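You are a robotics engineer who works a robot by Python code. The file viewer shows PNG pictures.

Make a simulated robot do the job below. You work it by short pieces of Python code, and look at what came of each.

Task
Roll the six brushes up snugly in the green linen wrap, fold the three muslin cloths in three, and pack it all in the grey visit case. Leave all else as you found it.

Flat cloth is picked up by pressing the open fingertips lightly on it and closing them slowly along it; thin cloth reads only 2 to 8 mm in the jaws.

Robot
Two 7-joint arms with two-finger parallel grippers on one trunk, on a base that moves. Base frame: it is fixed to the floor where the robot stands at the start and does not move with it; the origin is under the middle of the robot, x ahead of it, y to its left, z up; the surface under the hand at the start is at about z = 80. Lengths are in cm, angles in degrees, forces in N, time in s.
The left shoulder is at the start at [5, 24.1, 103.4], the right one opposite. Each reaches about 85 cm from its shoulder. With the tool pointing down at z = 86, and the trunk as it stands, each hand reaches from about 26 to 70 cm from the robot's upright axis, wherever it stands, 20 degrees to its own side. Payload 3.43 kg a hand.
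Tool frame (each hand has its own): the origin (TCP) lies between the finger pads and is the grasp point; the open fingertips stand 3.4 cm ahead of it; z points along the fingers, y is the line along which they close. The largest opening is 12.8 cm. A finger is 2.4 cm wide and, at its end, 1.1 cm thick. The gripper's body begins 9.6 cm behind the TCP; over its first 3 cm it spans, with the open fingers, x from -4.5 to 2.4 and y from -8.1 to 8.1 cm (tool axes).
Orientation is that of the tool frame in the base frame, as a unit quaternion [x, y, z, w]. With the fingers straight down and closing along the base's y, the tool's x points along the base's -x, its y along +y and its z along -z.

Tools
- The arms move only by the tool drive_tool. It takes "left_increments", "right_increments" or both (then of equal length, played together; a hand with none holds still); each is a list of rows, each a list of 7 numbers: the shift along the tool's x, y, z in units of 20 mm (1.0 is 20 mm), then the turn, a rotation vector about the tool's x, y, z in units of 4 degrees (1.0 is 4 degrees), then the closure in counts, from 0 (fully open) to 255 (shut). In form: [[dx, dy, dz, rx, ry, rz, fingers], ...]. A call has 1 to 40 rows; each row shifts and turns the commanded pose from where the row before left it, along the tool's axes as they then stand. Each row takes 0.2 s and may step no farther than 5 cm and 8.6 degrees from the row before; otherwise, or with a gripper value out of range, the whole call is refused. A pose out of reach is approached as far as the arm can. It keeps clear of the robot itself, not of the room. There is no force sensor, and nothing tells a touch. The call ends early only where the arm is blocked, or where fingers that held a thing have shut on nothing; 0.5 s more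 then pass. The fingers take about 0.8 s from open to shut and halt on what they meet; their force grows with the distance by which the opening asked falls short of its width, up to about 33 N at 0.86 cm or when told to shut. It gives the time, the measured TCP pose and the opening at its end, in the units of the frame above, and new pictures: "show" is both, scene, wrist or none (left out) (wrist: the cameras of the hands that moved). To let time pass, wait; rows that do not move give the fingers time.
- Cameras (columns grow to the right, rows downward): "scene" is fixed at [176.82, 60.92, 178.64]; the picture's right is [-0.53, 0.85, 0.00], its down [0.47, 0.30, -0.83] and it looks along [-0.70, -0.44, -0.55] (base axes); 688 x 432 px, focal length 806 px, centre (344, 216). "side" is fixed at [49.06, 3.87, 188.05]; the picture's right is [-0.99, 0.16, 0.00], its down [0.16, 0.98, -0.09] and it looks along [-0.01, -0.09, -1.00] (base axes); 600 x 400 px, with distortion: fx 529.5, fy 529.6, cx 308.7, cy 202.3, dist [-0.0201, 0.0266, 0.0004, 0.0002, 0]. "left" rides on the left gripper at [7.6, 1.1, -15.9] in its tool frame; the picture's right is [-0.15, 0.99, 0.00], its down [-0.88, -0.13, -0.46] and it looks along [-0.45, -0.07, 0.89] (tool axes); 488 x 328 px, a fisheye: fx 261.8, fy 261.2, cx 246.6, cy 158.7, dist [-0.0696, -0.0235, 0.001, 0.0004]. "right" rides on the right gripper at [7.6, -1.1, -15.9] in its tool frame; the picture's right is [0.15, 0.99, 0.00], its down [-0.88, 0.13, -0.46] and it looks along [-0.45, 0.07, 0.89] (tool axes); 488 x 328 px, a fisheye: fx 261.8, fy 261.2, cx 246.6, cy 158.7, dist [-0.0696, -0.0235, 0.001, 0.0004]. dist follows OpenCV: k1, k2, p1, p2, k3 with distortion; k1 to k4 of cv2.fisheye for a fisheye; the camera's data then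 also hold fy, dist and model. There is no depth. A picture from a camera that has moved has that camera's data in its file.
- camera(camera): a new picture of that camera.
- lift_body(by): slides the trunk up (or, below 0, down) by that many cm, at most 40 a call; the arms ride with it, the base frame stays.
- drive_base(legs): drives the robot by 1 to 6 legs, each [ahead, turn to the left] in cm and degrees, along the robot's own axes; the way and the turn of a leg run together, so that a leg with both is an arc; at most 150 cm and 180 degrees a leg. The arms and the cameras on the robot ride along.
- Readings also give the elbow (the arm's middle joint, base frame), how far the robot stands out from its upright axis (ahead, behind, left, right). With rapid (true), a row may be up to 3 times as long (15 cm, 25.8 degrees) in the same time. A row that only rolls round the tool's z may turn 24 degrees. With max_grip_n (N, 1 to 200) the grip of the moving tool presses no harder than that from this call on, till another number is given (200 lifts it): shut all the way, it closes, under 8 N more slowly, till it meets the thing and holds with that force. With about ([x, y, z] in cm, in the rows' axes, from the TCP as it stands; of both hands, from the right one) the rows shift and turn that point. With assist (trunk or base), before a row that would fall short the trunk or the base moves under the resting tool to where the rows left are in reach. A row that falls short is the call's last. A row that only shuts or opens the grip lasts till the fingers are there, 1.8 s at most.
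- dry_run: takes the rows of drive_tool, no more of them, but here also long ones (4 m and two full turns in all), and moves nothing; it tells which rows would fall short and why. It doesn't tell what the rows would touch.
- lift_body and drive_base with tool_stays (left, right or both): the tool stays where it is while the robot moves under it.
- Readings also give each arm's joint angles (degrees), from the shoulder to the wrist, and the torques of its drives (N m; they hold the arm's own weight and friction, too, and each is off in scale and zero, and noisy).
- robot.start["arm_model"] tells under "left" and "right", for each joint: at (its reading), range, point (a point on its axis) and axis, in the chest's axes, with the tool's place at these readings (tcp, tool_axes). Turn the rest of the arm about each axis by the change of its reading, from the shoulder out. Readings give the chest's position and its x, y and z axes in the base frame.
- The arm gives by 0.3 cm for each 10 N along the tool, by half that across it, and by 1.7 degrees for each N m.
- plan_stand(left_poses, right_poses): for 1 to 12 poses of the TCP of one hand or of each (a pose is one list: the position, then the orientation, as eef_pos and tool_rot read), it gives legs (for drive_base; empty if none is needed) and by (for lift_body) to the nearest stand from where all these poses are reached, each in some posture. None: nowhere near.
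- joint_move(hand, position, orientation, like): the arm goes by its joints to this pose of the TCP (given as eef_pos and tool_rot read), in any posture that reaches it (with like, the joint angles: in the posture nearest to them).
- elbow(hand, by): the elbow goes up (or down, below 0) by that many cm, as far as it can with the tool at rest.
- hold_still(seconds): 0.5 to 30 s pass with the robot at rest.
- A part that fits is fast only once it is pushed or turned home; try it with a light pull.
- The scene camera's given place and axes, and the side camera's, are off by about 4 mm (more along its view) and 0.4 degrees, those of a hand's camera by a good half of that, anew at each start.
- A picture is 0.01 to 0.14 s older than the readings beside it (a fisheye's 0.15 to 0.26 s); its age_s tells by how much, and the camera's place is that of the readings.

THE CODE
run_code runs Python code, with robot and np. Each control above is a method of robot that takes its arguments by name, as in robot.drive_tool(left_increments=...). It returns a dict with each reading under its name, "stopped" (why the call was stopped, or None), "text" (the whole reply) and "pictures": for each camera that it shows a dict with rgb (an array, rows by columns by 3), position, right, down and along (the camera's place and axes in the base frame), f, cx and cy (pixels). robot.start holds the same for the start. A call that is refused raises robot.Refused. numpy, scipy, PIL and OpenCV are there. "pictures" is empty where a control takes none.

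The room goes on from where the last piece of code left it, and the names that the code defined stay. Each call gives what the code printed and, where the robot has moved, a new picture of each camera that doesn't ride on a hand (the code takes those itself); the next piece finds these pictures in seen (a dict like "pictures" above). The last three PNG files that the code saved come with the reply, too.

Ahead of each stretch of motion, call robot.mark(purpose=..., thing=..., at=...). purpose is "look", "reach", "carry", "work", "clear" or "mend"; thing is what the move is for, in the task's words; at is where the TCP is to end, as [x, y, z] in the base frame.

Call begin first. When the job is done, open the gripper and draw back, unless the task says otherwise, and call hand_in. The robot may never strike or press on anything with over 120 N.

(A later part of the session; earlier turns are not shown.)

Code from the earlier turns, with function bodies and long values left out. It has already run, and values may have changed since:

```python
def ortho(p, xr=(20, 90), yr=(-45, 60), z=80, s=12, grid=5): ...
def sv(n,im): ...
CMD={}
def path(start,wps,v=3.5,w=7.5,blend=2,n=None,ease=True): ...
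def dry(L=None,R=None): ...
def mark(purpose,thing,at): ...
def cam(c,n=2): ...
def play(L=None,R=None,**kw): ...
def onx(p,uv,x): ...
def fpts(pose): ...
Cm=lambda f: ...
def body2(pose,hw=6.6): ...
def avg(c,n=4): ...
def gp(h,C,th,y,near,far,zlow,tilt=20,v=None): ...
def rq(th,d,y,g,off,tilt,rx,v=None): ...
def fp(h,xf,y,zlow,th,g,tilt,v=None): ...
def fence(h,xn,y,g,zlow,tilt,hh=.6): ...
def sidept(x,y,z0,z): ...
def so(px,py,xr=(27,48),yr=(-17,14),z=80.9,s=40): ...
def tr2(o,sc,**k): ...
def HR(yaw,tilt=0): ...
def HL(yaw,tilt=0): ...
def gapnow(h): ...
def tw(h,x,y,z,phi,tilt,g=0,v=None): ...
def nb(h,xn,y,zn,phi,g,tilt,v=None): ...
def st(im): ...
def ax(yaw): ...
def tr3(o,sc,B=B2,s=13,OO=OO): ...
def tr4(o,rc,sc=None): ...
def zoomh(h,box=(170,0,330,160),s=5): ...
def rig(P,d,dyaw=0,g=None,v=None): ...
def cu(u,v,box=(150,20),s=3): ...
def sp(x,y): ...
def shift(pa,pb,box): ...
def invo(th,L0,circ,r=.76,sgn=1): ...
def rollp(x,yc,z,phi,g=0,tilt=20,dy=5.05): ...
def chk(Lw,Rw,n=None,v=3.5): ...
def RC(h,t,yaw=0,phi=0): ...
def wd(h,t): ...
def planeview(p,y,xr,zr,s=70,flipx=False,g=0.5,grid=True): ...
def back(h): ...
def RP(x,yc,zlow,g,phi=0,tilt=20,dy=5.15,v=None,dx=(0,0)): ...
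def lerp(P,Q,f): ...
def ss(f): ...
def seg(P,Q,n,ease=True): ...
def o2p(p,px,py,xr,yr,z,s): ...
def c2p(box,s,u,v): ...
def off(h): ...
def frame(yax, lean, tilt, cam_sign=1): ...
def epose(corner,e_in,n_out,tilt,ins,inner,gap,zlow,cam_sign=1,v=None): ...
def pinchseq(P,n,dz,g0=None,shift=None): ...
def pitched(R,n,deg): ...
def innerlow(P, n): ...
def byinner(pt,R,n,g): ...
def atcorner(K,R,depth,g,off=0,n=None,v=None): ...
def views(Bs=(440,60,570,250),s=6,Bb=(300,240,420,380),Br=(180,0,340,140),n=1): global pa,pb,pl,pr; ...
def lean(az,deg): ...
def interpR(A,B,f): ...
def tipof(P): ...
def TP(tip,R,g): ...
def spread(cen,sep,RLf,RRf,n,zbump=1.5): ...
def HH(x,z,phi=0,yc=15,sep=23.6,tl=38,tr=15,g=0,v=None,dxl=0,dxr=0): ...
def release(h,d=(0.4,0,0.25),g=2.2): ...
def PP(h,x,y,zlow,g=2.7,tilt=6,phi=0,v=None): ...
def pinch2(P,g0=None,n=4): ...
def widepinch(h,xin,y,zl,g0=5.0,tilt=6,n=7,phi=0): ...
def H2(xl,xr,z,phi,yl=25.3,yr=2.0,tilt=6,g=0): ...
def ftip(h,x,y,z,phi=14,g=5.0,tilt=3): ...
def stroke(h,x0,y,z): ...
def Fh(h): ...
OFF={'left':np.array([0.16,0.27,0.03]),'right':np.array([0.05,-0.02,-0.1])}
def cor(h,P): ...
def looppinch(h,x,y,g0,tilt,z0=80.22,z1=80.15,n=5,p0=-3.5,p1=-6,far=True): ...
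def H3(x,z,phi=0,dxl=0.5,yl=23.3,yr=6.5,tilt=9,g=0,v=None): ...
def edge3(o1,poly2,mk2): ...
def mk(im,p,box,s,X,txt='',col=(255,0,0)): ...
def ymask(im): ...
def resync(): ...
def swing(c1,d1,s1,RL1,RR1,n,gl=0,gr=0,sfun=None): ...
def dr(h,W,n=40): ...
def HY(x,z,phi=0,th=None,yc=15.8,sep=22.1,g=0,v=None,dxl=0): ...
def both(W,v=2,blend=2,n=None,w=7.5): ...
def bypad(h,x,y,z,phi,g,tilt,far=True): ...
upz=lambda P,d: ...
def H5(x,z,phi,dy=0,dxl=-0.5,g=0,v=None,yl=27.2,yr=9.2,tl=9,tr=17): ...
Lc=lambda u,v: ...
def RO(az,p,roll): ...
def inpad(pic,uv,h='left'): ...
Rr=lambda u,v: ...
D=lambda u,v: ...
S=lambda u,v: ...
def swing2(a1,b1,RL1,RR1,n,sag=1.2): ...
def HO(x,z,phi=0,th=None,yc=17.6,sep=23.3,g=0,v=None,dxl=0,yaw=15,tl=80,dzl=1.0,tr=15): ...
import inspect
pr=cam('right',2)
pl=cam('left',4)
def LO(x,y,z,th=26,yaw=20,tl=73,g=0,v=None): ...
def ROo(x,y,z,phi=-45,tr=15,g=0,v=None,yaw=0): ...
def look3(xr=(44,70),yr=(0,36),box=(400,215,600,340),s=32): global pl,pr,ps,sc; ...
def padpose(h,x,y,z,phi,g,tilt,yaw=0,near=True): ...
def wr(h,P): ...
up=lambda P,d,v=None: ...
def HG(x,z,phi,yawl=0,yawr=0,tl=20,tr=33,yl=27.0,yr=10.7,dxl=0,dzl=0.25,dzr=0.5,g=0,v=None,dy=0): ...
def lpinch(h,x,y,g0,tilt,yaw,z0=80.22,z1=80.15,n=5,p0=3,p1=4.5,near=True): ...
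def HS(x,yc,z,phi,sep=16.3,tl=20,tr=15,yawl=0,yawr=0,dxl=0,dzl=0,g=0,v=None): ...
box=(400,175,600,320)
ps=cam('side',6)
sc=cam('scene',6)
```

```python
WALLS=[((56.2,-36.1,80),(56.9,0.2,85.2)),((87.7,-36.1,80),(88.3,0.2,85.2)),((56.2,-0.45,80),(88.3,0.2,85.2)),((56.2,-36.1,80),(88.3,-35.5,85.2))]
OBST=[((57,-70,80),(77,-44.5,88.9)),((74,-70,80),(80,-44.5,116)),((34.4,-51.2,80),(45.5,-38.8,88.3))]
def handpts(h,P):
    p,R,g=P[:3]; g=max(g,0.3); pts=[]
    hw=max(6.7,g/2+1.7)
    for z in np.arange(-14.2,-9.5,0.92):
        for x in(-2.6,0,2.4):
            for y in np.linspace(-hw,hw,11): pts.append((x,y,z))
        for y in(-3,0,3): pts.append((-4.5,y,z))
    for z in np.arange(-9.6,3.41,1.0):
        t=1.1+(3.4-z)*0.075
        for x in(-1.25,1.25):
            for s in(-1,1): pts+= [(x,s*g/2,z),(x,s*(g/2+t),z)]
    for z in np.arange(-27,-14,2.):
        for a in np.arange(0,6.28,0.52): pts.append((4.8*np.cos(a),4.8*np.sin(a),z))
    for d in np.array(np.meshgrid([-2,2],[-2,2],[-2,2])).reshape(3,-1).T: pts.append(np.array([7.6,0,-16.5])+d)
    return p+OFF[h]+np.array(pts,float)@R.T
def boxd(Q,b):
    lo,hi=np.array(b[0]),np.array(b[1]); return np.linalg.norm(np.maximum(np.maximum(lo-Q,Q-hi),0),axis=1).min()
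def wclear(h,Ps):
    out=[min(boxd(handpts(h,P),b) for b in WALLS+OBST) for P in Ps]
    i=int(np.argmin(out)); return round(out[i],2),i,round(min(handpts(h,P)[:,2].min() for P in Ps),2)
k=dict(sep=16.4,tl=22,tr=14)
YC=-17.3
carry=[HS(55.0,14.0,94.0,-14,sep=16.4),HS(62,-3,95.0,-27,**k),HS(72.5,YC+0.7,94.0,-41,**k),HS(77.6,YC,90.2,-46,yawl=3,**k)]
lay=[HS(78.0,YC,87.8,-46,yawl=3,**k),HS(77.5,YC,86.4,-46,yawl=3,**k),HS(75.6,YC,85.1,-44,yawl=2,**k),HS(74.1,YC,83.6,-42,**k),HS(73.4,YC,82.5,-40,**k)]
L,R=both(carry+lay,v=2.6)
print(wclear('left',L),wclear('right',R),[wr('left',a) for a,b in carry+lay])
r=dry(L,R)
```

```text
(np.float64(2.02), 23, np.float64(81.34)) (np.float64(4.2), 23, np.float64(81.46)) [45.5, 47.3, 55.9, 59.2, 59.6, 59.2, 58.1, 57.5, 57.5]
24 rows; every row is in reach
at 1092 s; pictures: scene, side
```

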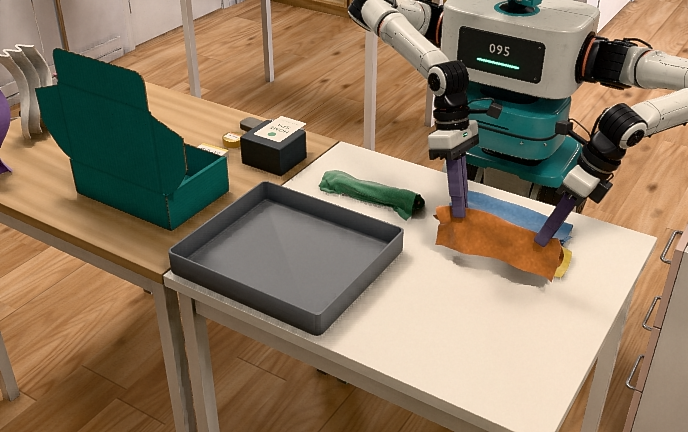

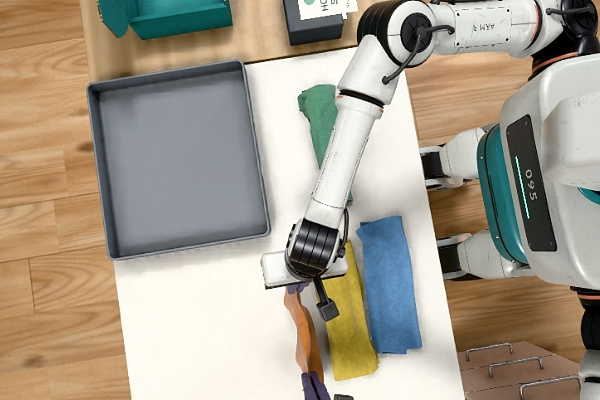

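```python
carry=[HS(54.3,16.0,95.0,-14,sep=16.4),HS(62,-3,95.5,-27,**k),HS(72.5,YC+0.7,94.5,-41,**k),HS(77.9,YC,89.8,-46,yawl=3,**k)]
L,R=both(carry,v=2.6,blend=3)
print(wclear('left',L),wclear('right',R))
r=dry(L,R)
def lookc(box=(165,165,415,340),xr=(54,90),yr=(-38,3),s=28):
    look3(xr=xr,yr=yr,box=box,s=s)
if 'every row' in r['text']:
    mark('carry','folded orange muslin cloth',L[-1][0])
    r=play(L,R); lookc()
```

```text
(np.float64(7.75), 21, np.float64(88.58)) (np.float64(9.19), 21, np.float64(88.69))
22 rows; every row is in reach
L pos [75.33 -7.97 91.89] err [-0.08  0.25 -0.07] rot err 0.4 gap 0.38 q [96.8, -7.9, -114.2, 35.8, -84.1, 33.6, -45.4] elb [35.3, 18.1, 110.8]
R pos [ 75.35 -26.35  92.08] err [-0.13 -0.05 -0.11] rot err 0.2 gap 0.29 q [102.8, 36.3, -115.8, 61.7, -75.5, 31.8, -72.4] elb [30.6, -41.0, 113.0]
t 1097.2 stopped None chest [-0.0, -0.0, 108.04]
wall 30 s, rows 22
at 1097 s; pictures: scene, side, a.png, b.png, c.png
```

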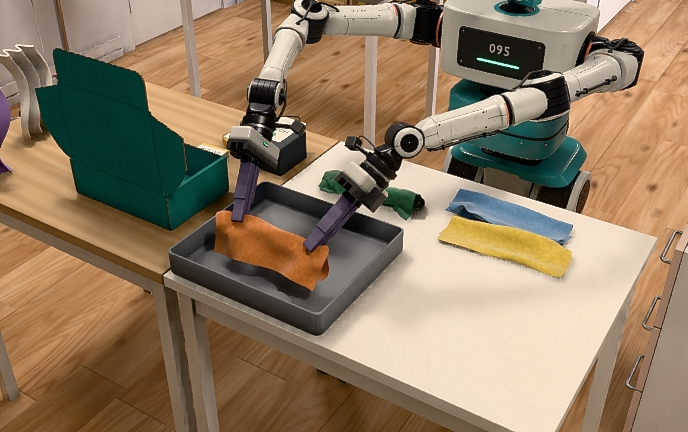

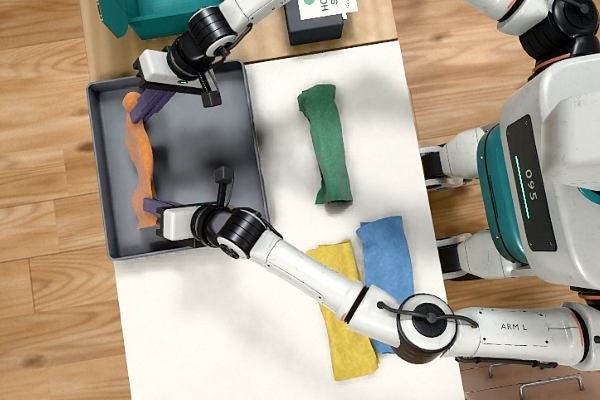

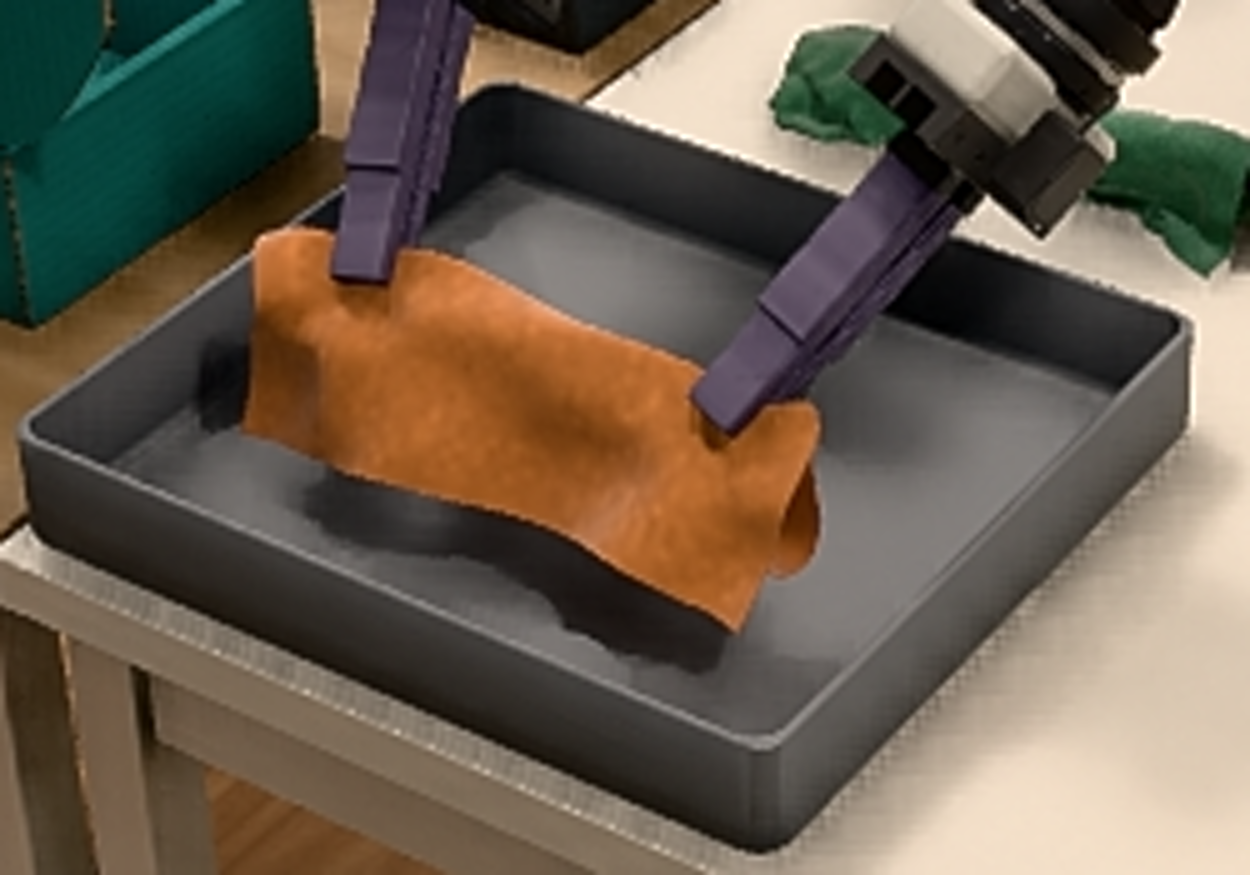

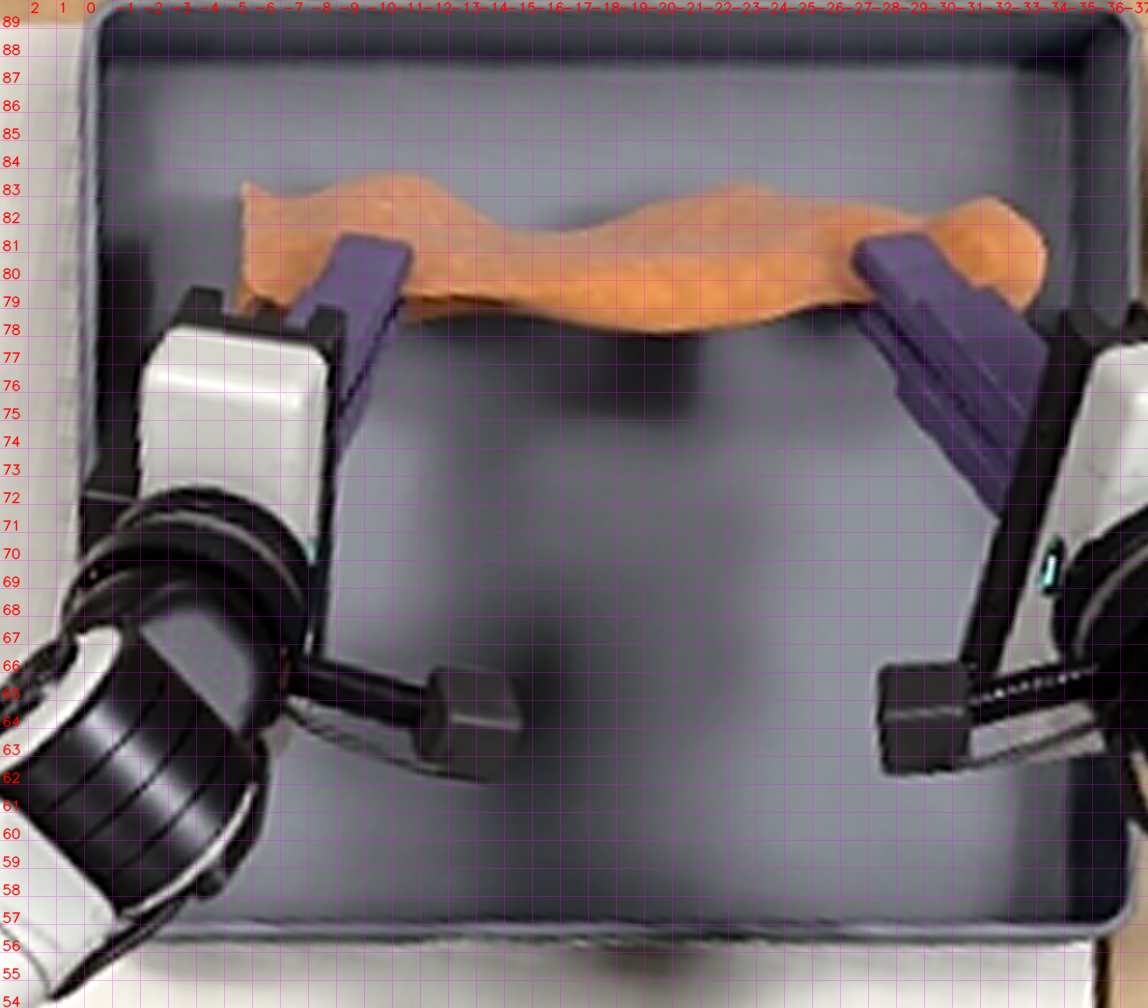

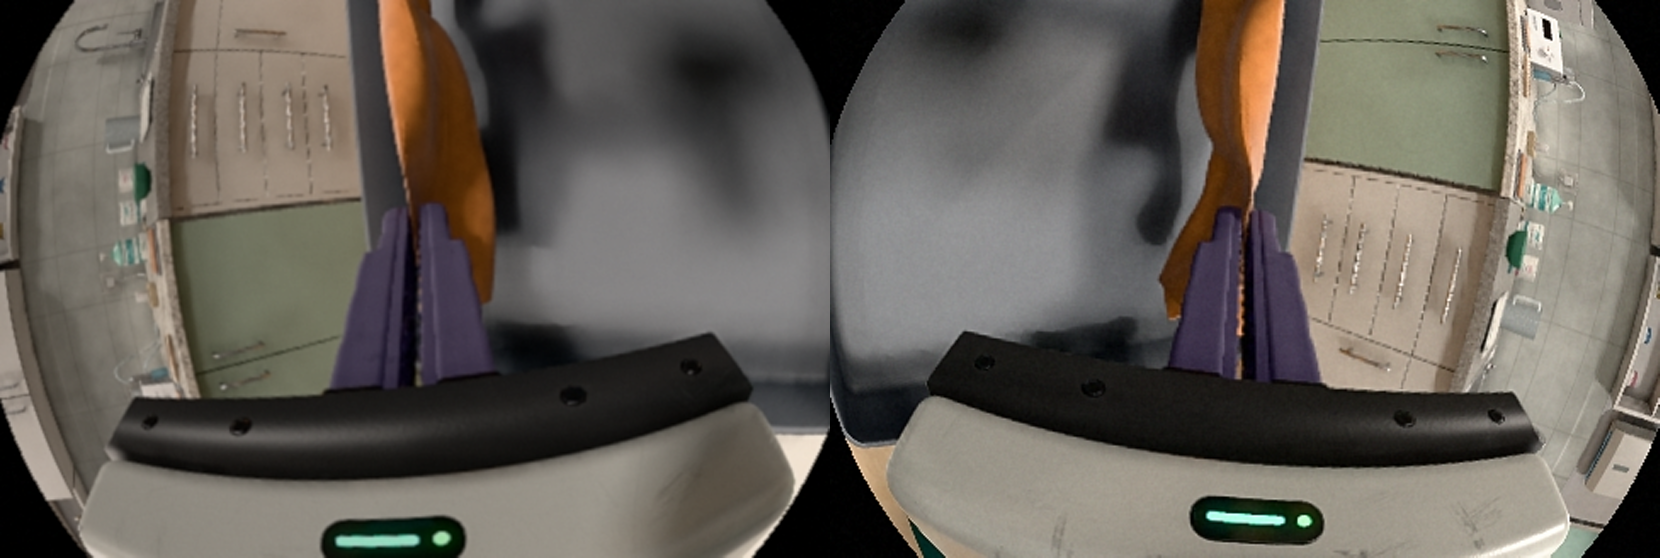

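```python
lay=[HS(77.9,YC,87.4,-46,yawl=3,**k),HS(77.3,YC,86.0,-46,yawl=3,**k),HS(75.8,YC,84.7,-45,yawl=2,**k),HS(74.5,YC,83.4,-43,**k),HS(73.9,YC,82.5,-42,**k)]
L,R=both(lay,v=1.1,blend=2)
print(wclear('left',L),wclear('right',R))
r=dry(L,R)
if 'every row' in r['text']:
    mark('carry','folded orange muslin cloth',L[-1][0])
    r=play(L,R); lookc()
```

```text
(np.float64(1.73), 9, np.float64(81.32)) (np.float64(4.13), 9, np.float64(81.44))
10 rows; every row is in reach
L pos [71.52 -7.84 84.86] err [-0.11  0.26  0.05] rot err 0.4 gap 0.38 q [95.9, -3.5, -121.1, 48.8, -86.9, 27.7, -36.0] elb [35.8, 20.5, 110.0]
R pos [ 71.46 -26.38  84.92] err [-0.18 -0.08 -0.13] rot err 0.3 gap 0.29 q [101.7, 39.5, -123.1, 70.9, -80.5, 25.6, -63.7] elb [29.7, -42.5, 111.8]
t 1100.0 stopped None chest [-0.0, 0.0, 107.8]
wall 16 s, rows 10
at 1100 s; pictures: scene, side, a.png, b.png, c.png
```

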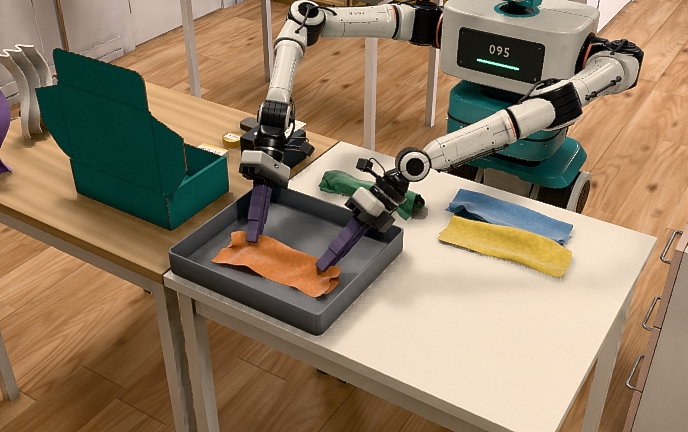

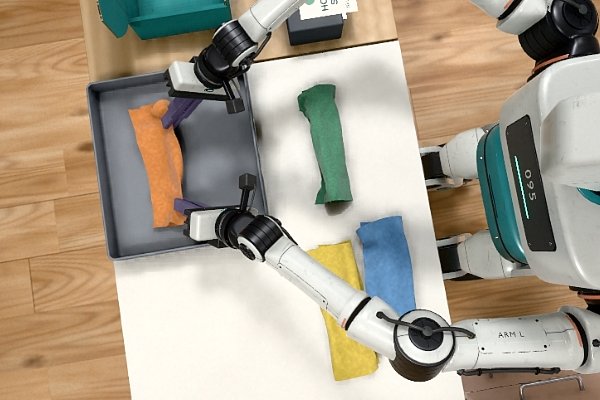

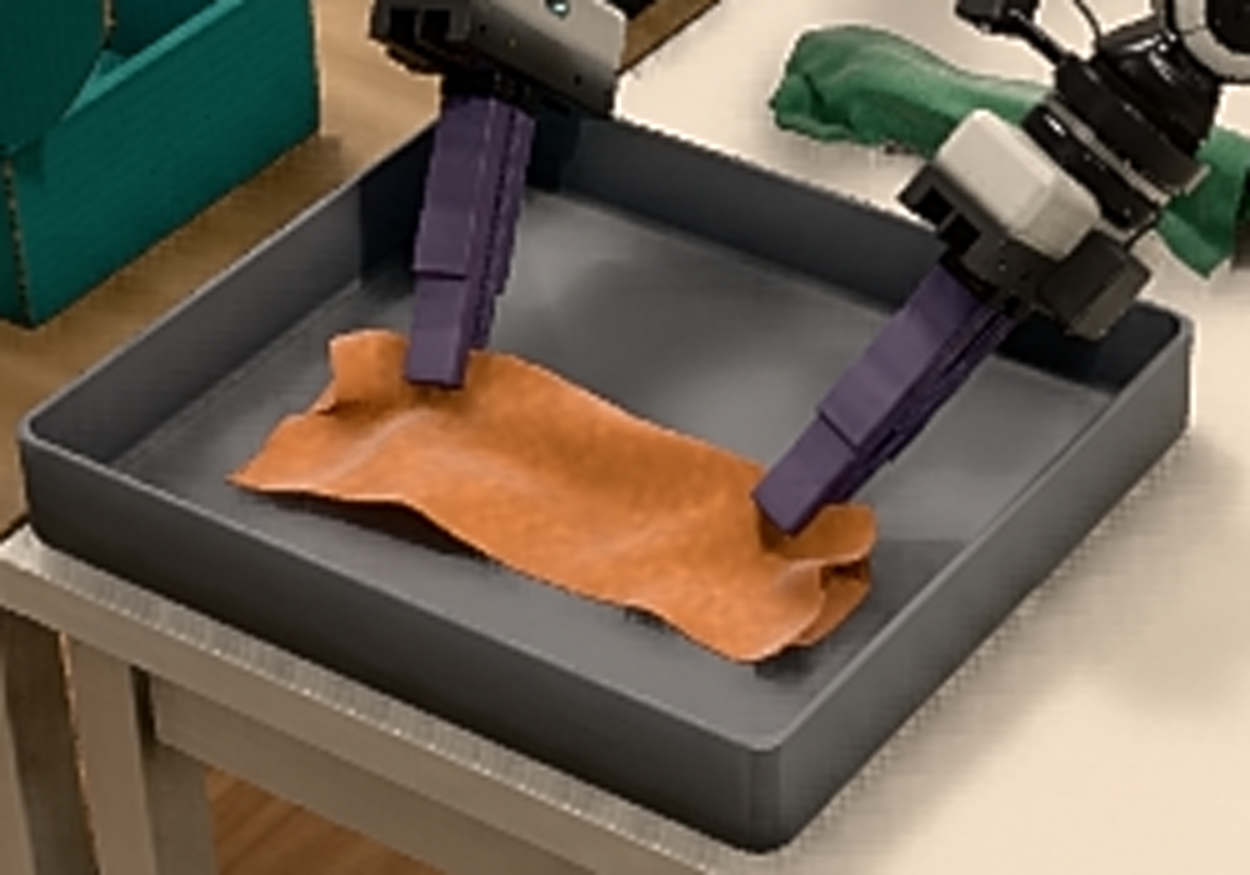

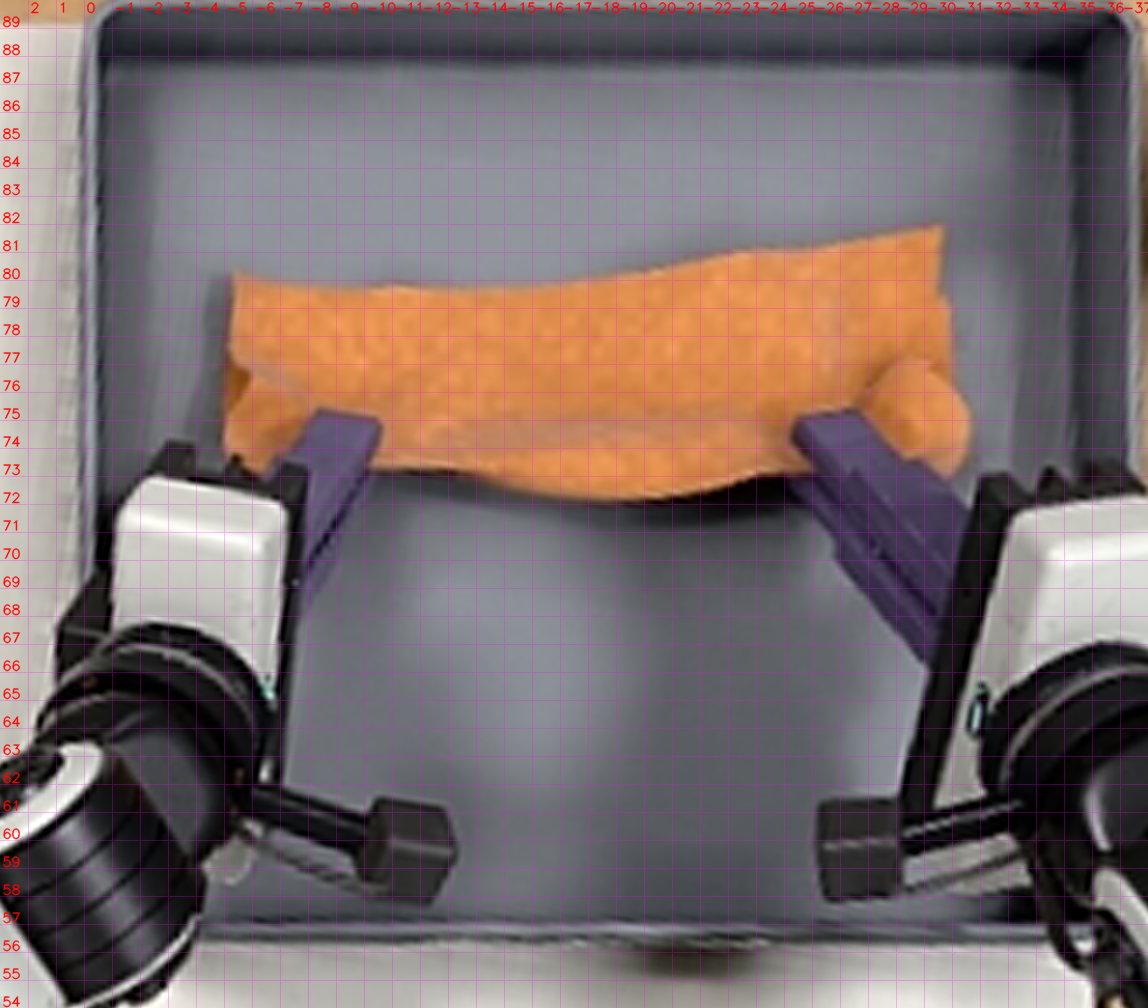

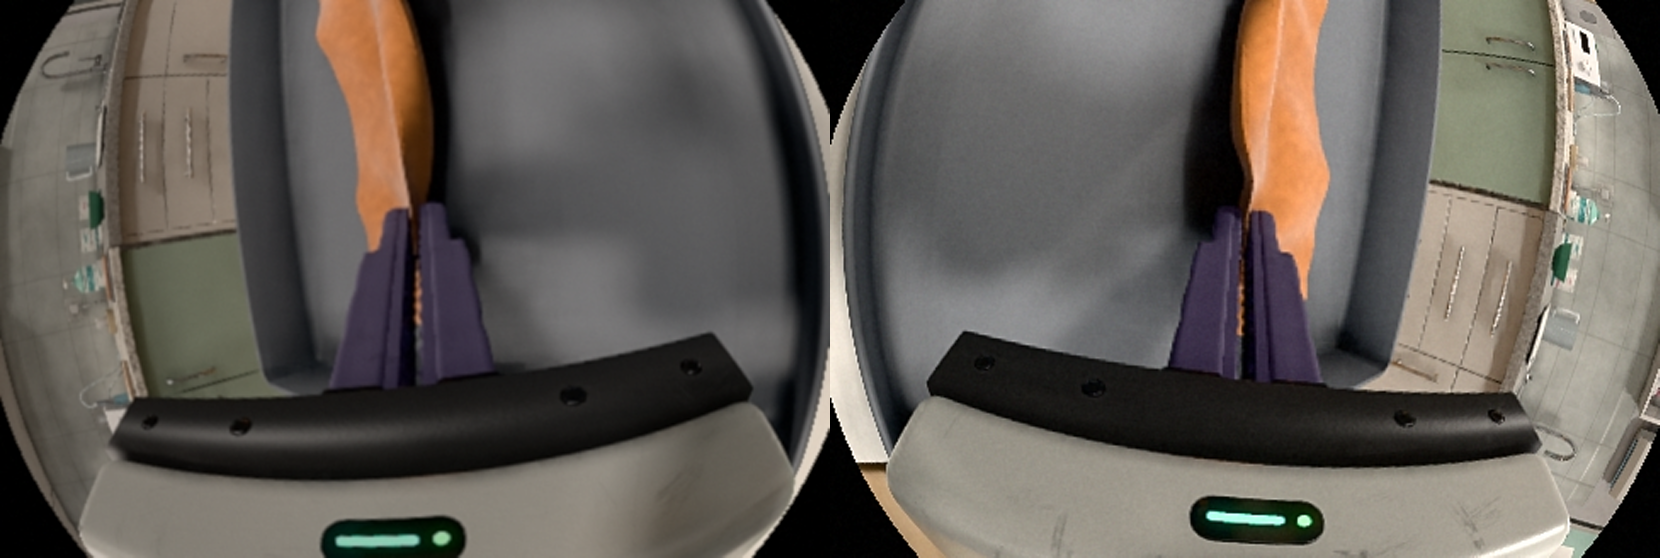

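```python
def letgo(d=(-0.6,0,0.3),g=2.2,back=2.8):
    L=release('left',d=d,g=g); R=release('right',d=d,g=g)
    w=tuple((P[-1][0]-back*P[-1][1][:,2]+np.array([-0.3,0,0.5]),P[-1][1],g,1.2) for P in(L,R))
    return L,R,w
def both2(L0,R0,W,v=2,blend=2,w=7.5):
    Lw=[a for a,b in W]; Rw=[b for a,b in W]
    n=max(len(path(L0,Lw,v=v,blend=blend,w=w)),len(path(R0,Rw,v=v,blend=blend,w=w)))
    return path(L0,Lw,v=v,blend=blend,n=n,w=w),path(R0,Rw,v=v,blend=blend,n=n,w=w)
L,R,w0=letgo()
W=[w0,HS(66.5,-13,92.0,-34,g=2.8,**k),HS(54,9,92.5,-14,g=4,sep=16.4),HS(47.5,17.5,87.0,2,g=5.2,sep=16.4)]
l,r_=both2(L[-1],R[-1],W,v=3.0,blend=2.5); L+=l; R+=r_
print(wclear('left',L),wclear('right',R))
r=dry(L,R)
if 'every row' in r['text']:
    mark('clear','folded orange muslin cloth',w0[0][0])
    # one flowing move; the mark for the reach is set for the long part
    r=play(L[:7],R[:7]) if False else None
    r=play(L,R); lookc()
```

```text
(np.float64(1.78), 0, np.float64(80.89)) (np.float64(3.83), 3, np.float64(81.01))
25 rows; every row is in reach
L pos [47.49 26.91 90.26] err [0.04 0.32 0.1 ] rot err 0.3 gap 5.27 q [117.0, 56.6, -119.4, 92.9, -56.9, 74.9, -61.8] elb [22.0, 49.0, 115.5]
R pos [47.46  8.41 90.28] err [-0.1  -0.03 -0.1 ] rot err 0.4 gap 5.29 q [110.6, 3.2, -110.1, 75.1, -56.1, 65.3, -26.7] elb [34.3, -24.0, 118.3]
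t 1105.8 stopped None chest [-0.0, -0.0, 107.99]
wall 13 s, rows 25
at 1106 s; pictures: scene, side, a.png, b.png, c.png
```

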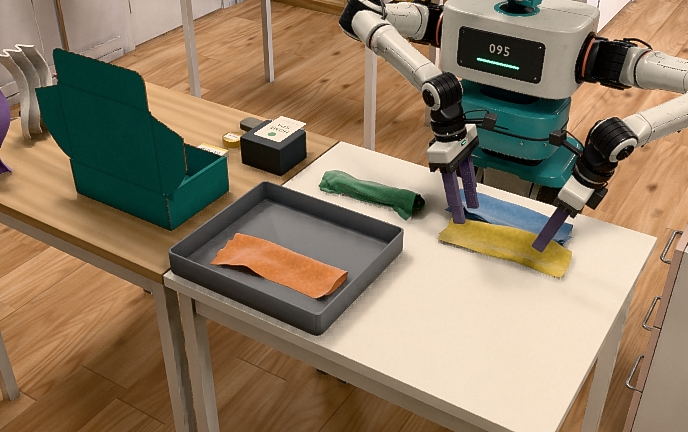

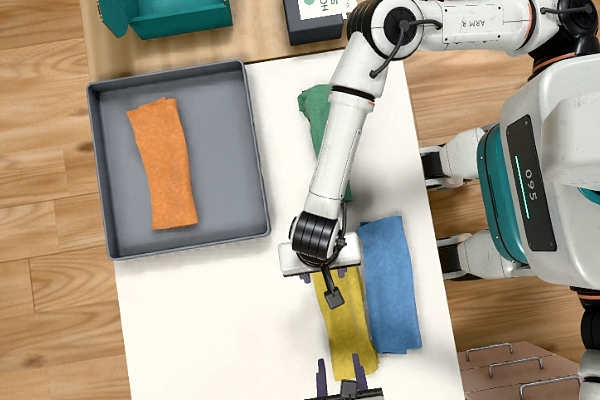

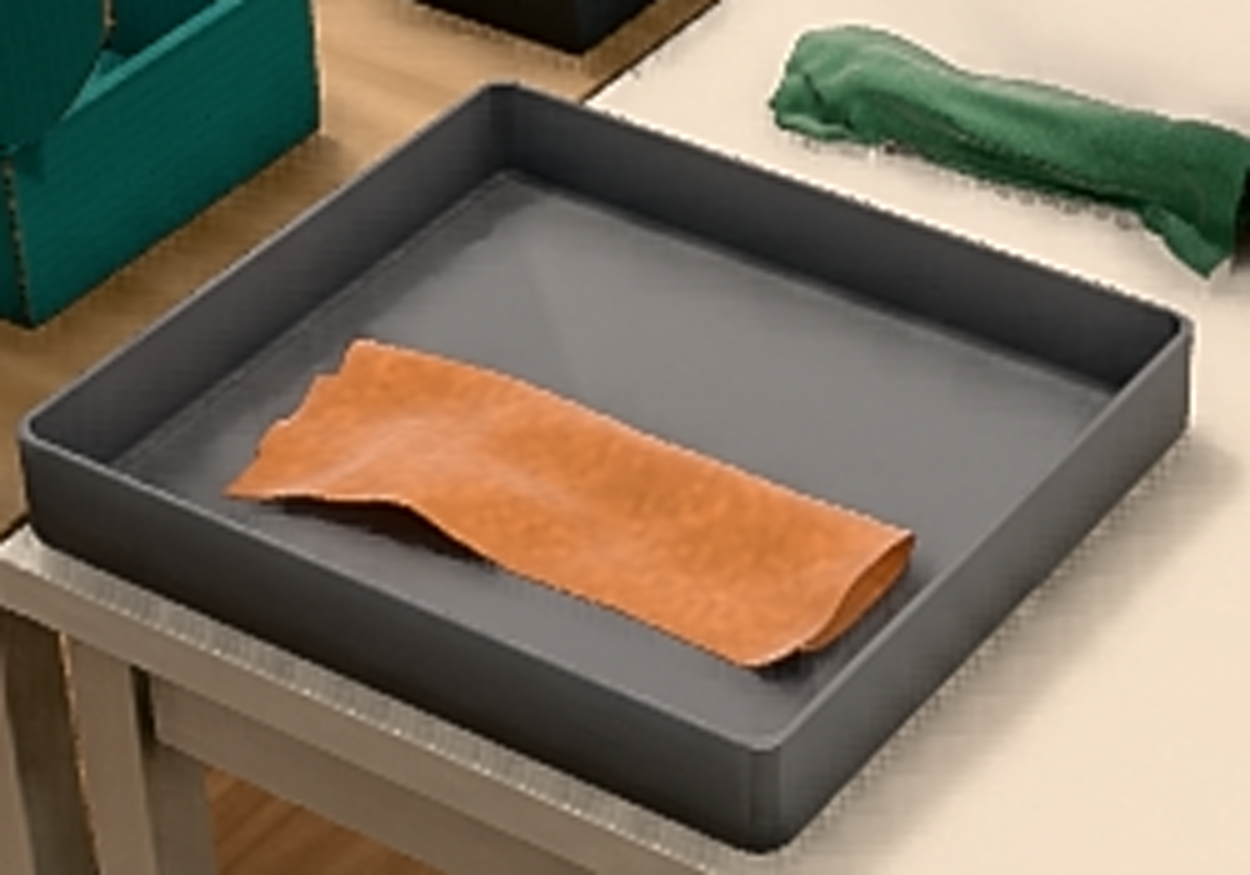

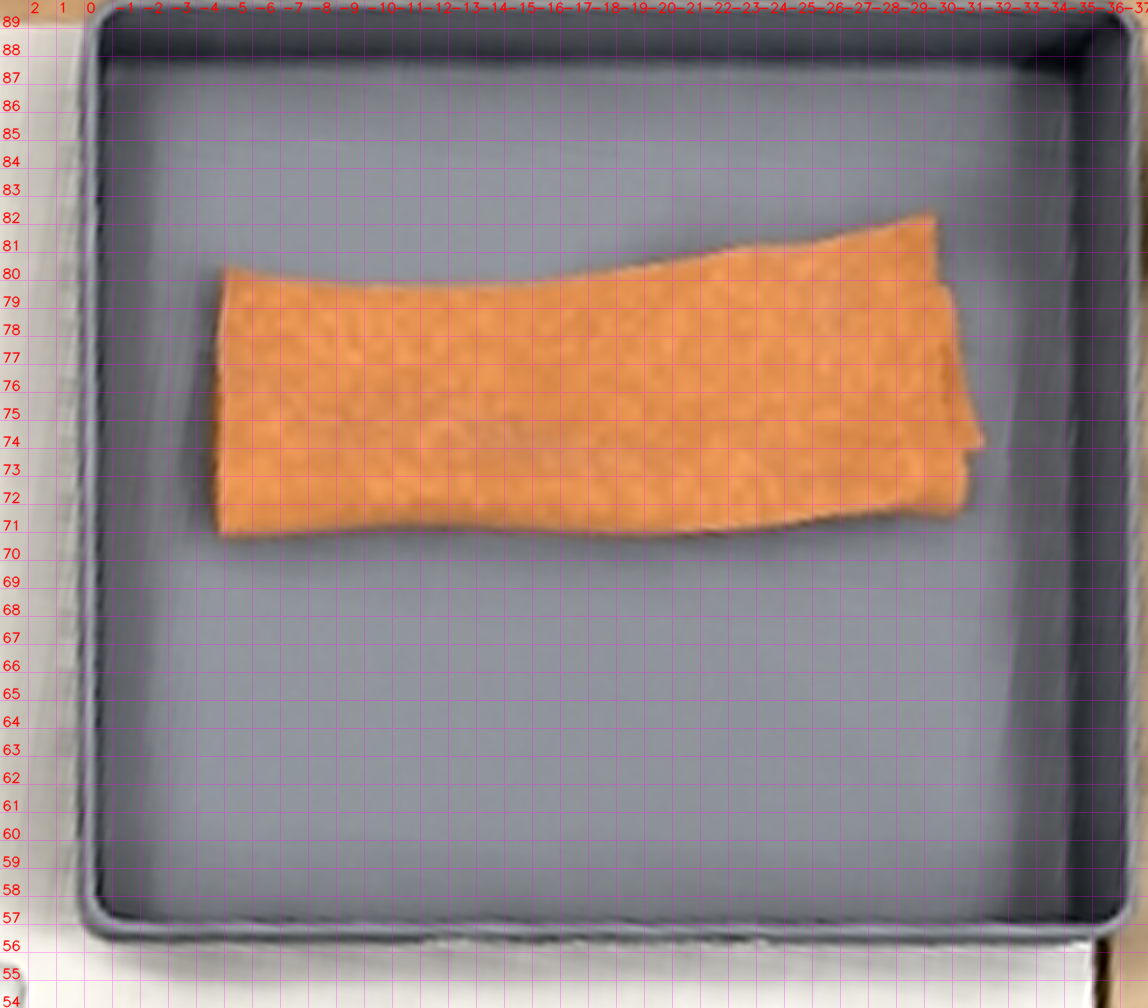

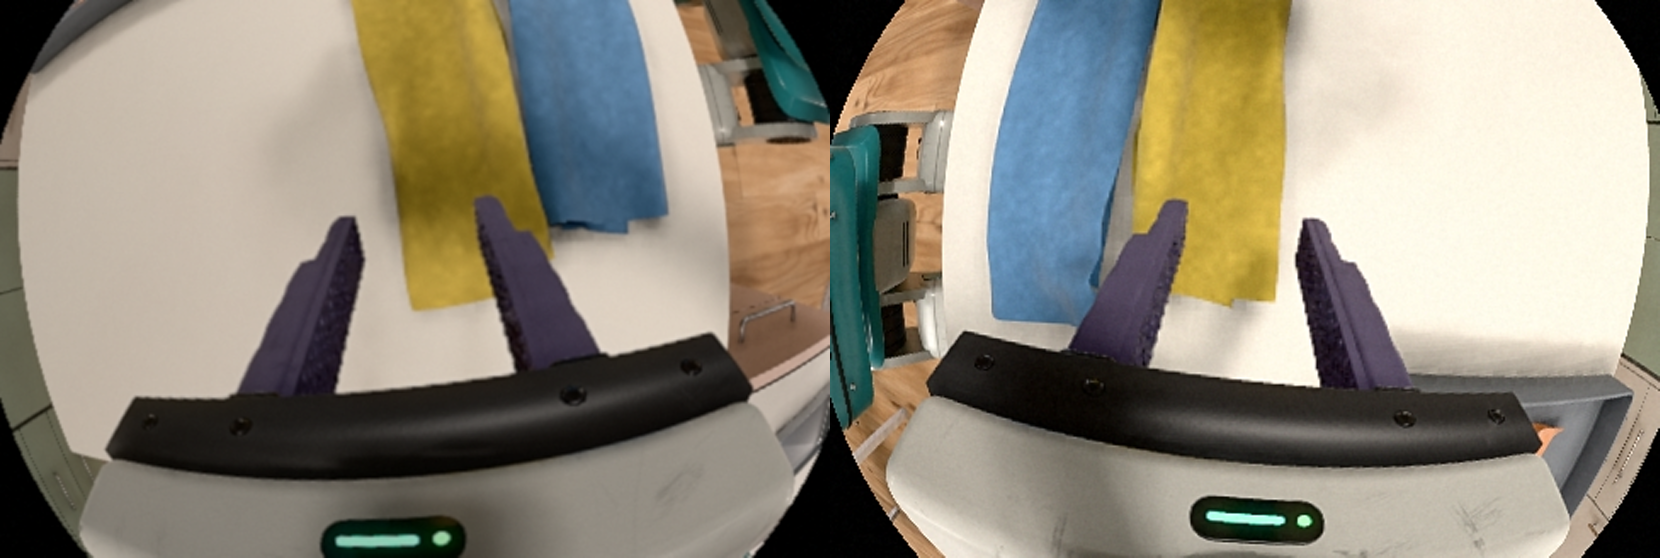

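```python
kw=dict(xr=(26,56),yr=(-3,35),z=80.9,s=28,grid=1)
sv('a.png',ortho(ps,**kw)); sv('b.png',ortho(pl,**kw)); sv('c.png',ortho(pr,**kw))
```

```text
at 1106 s; pictures: a.png, b.png, c.png
```

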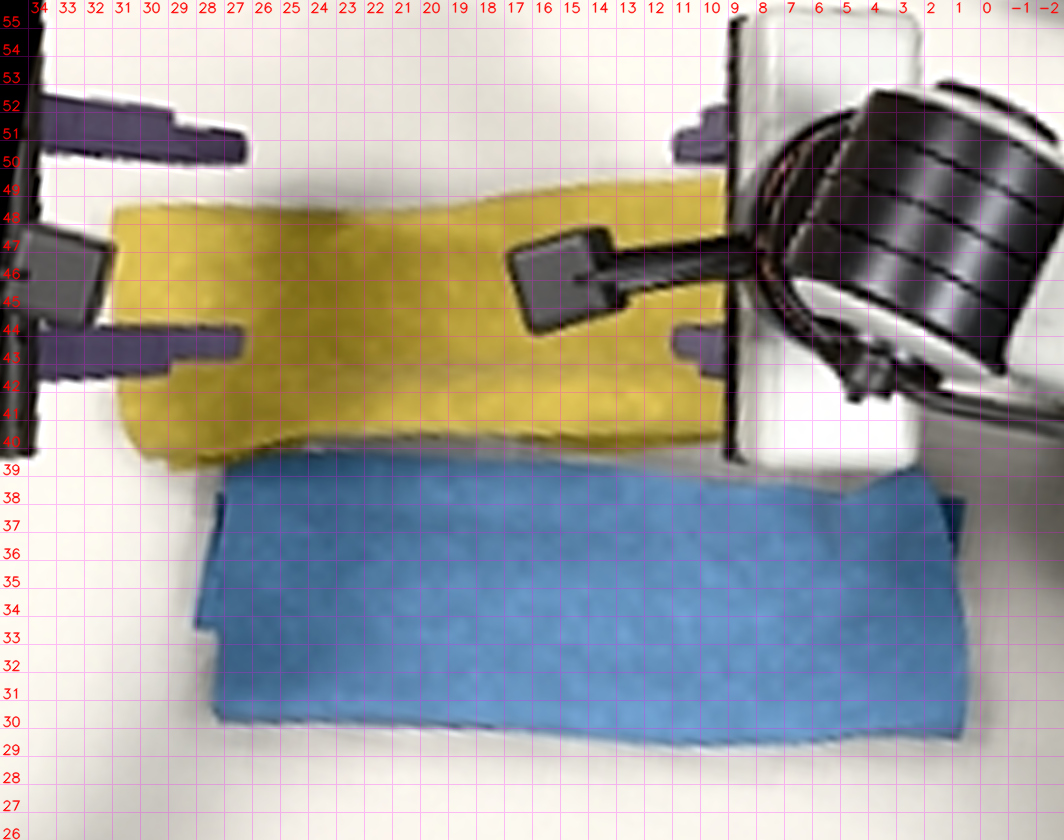

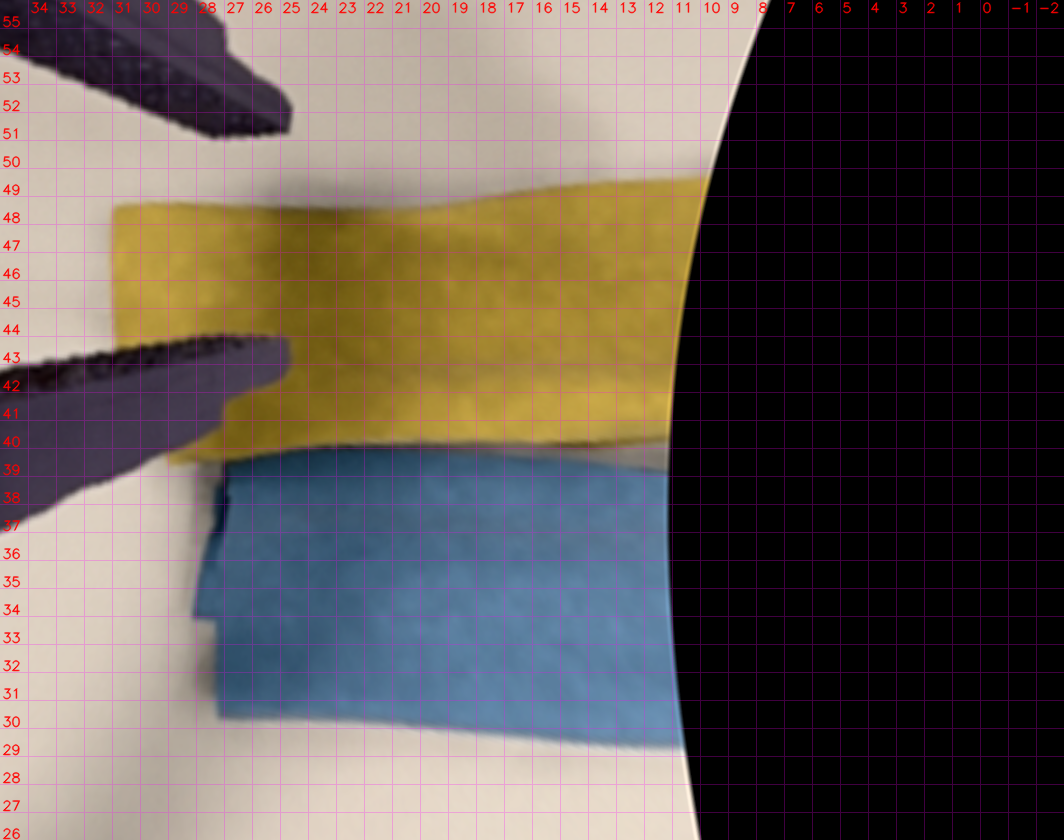

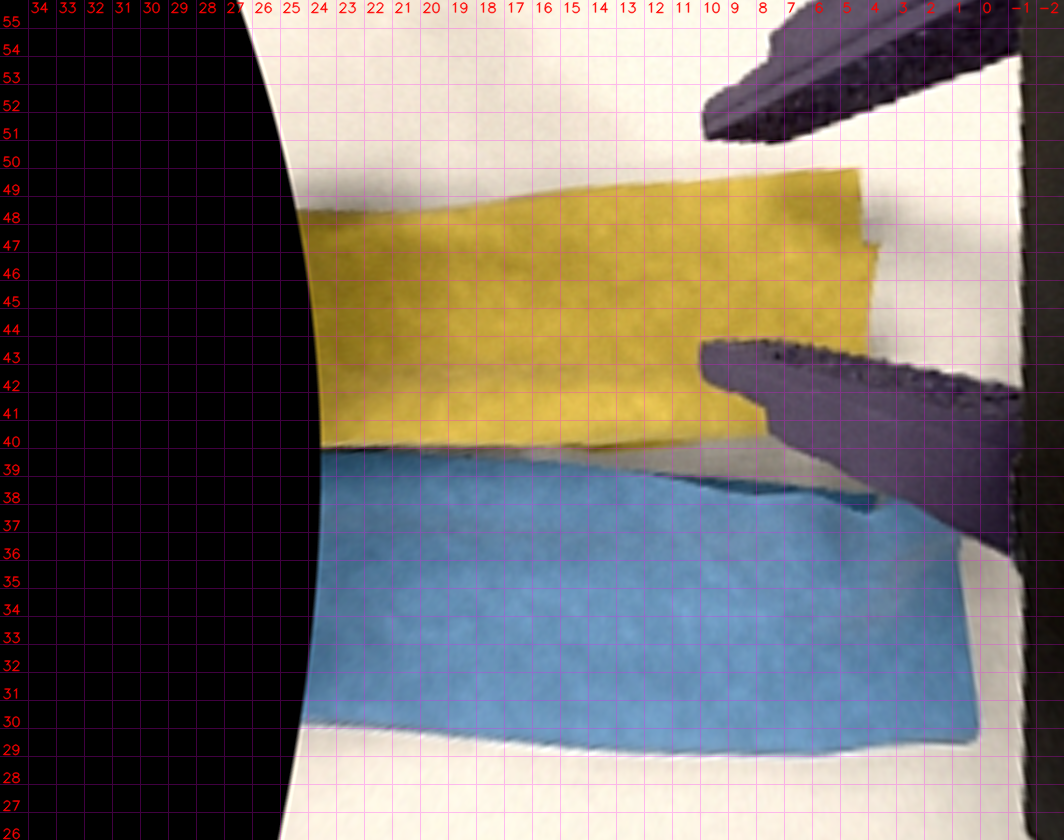

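```python
PLn=lpinch('left',44.6,26.9,5.2,20,0,z0=80.25,z1=80.2,n=7,p0=2.3,p1=4); PRn=lpinch('right',45.6,8.3,5.2,15,0,z0=80.25,z1=80.2,n=7,p0=2.3,p1=4)
for h,P in(('left',PLn),('right',PRn)):
    print(h,wr(h,P[0]),np.round(fpts(P[0])+OFF[h],2)[np.argsort(fpts(P[0])[:,2])][:4].tolist())
W=[(up(PLn[0],3.0),up(PRn[0],3.0)),(up(PLn[0],0.7,1.0),up(PRn[0],0.7,1.0))]
L,R=both(W,v=1.6,blend=1.5)
L+=[up(PLn[0],0.2),PLn[0]]+PLn+[PLn[-1]]; R+=[up(PRn[0],0.2),PRn[0]]+PRn+[PRn[-1]]
r=dry(L,R)
if 'every row' in r['text']:
    mark('reach','folded yellow muslin cloth',PLn[-1][0])
    r=play(L,R); look3(xr=(28,56),yr=(-1,35),box=(410,180,600,300))
```

```text
left 44.4 [[50.89, 26.9, 80.0], [49.8, 26.9, 80.04], [44.6, 26.9, 80.25], [43.5, 26.9, 80.29]]
right 51.6 [[51.89, 8.3, 80.0], [50.8, 8.3, 80.04], [45.6, 8.3, 80.25], [44.5, 8.3, 80.29]]
21 rows; every row is in reach
L pos [44.96 26.95 83.98] err [0.04 0.28 0.23] rot err 0.3 gap 0.53 q [111.9, 59.2, -122.8, 97.9, -60.2, 68.1, -61.7] elb [21.5, 49.9, 113.4]
R pos [45.92  8.59 83.86] err [-0.11 -0.01 -0.01] rot err 0.5 gap 0.73 q [105.4, 2.4, -114.2, 77.4, -58.0, 58.9, -25.9] elb [35.2, -23.6, 115.4]
t 1110.0 stopped None chest [-0.01, -0.03, 108.0]
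wall 16 s, rows 21
at 1110 s; pictures: scene, side, a.png, b.png, c.png
```

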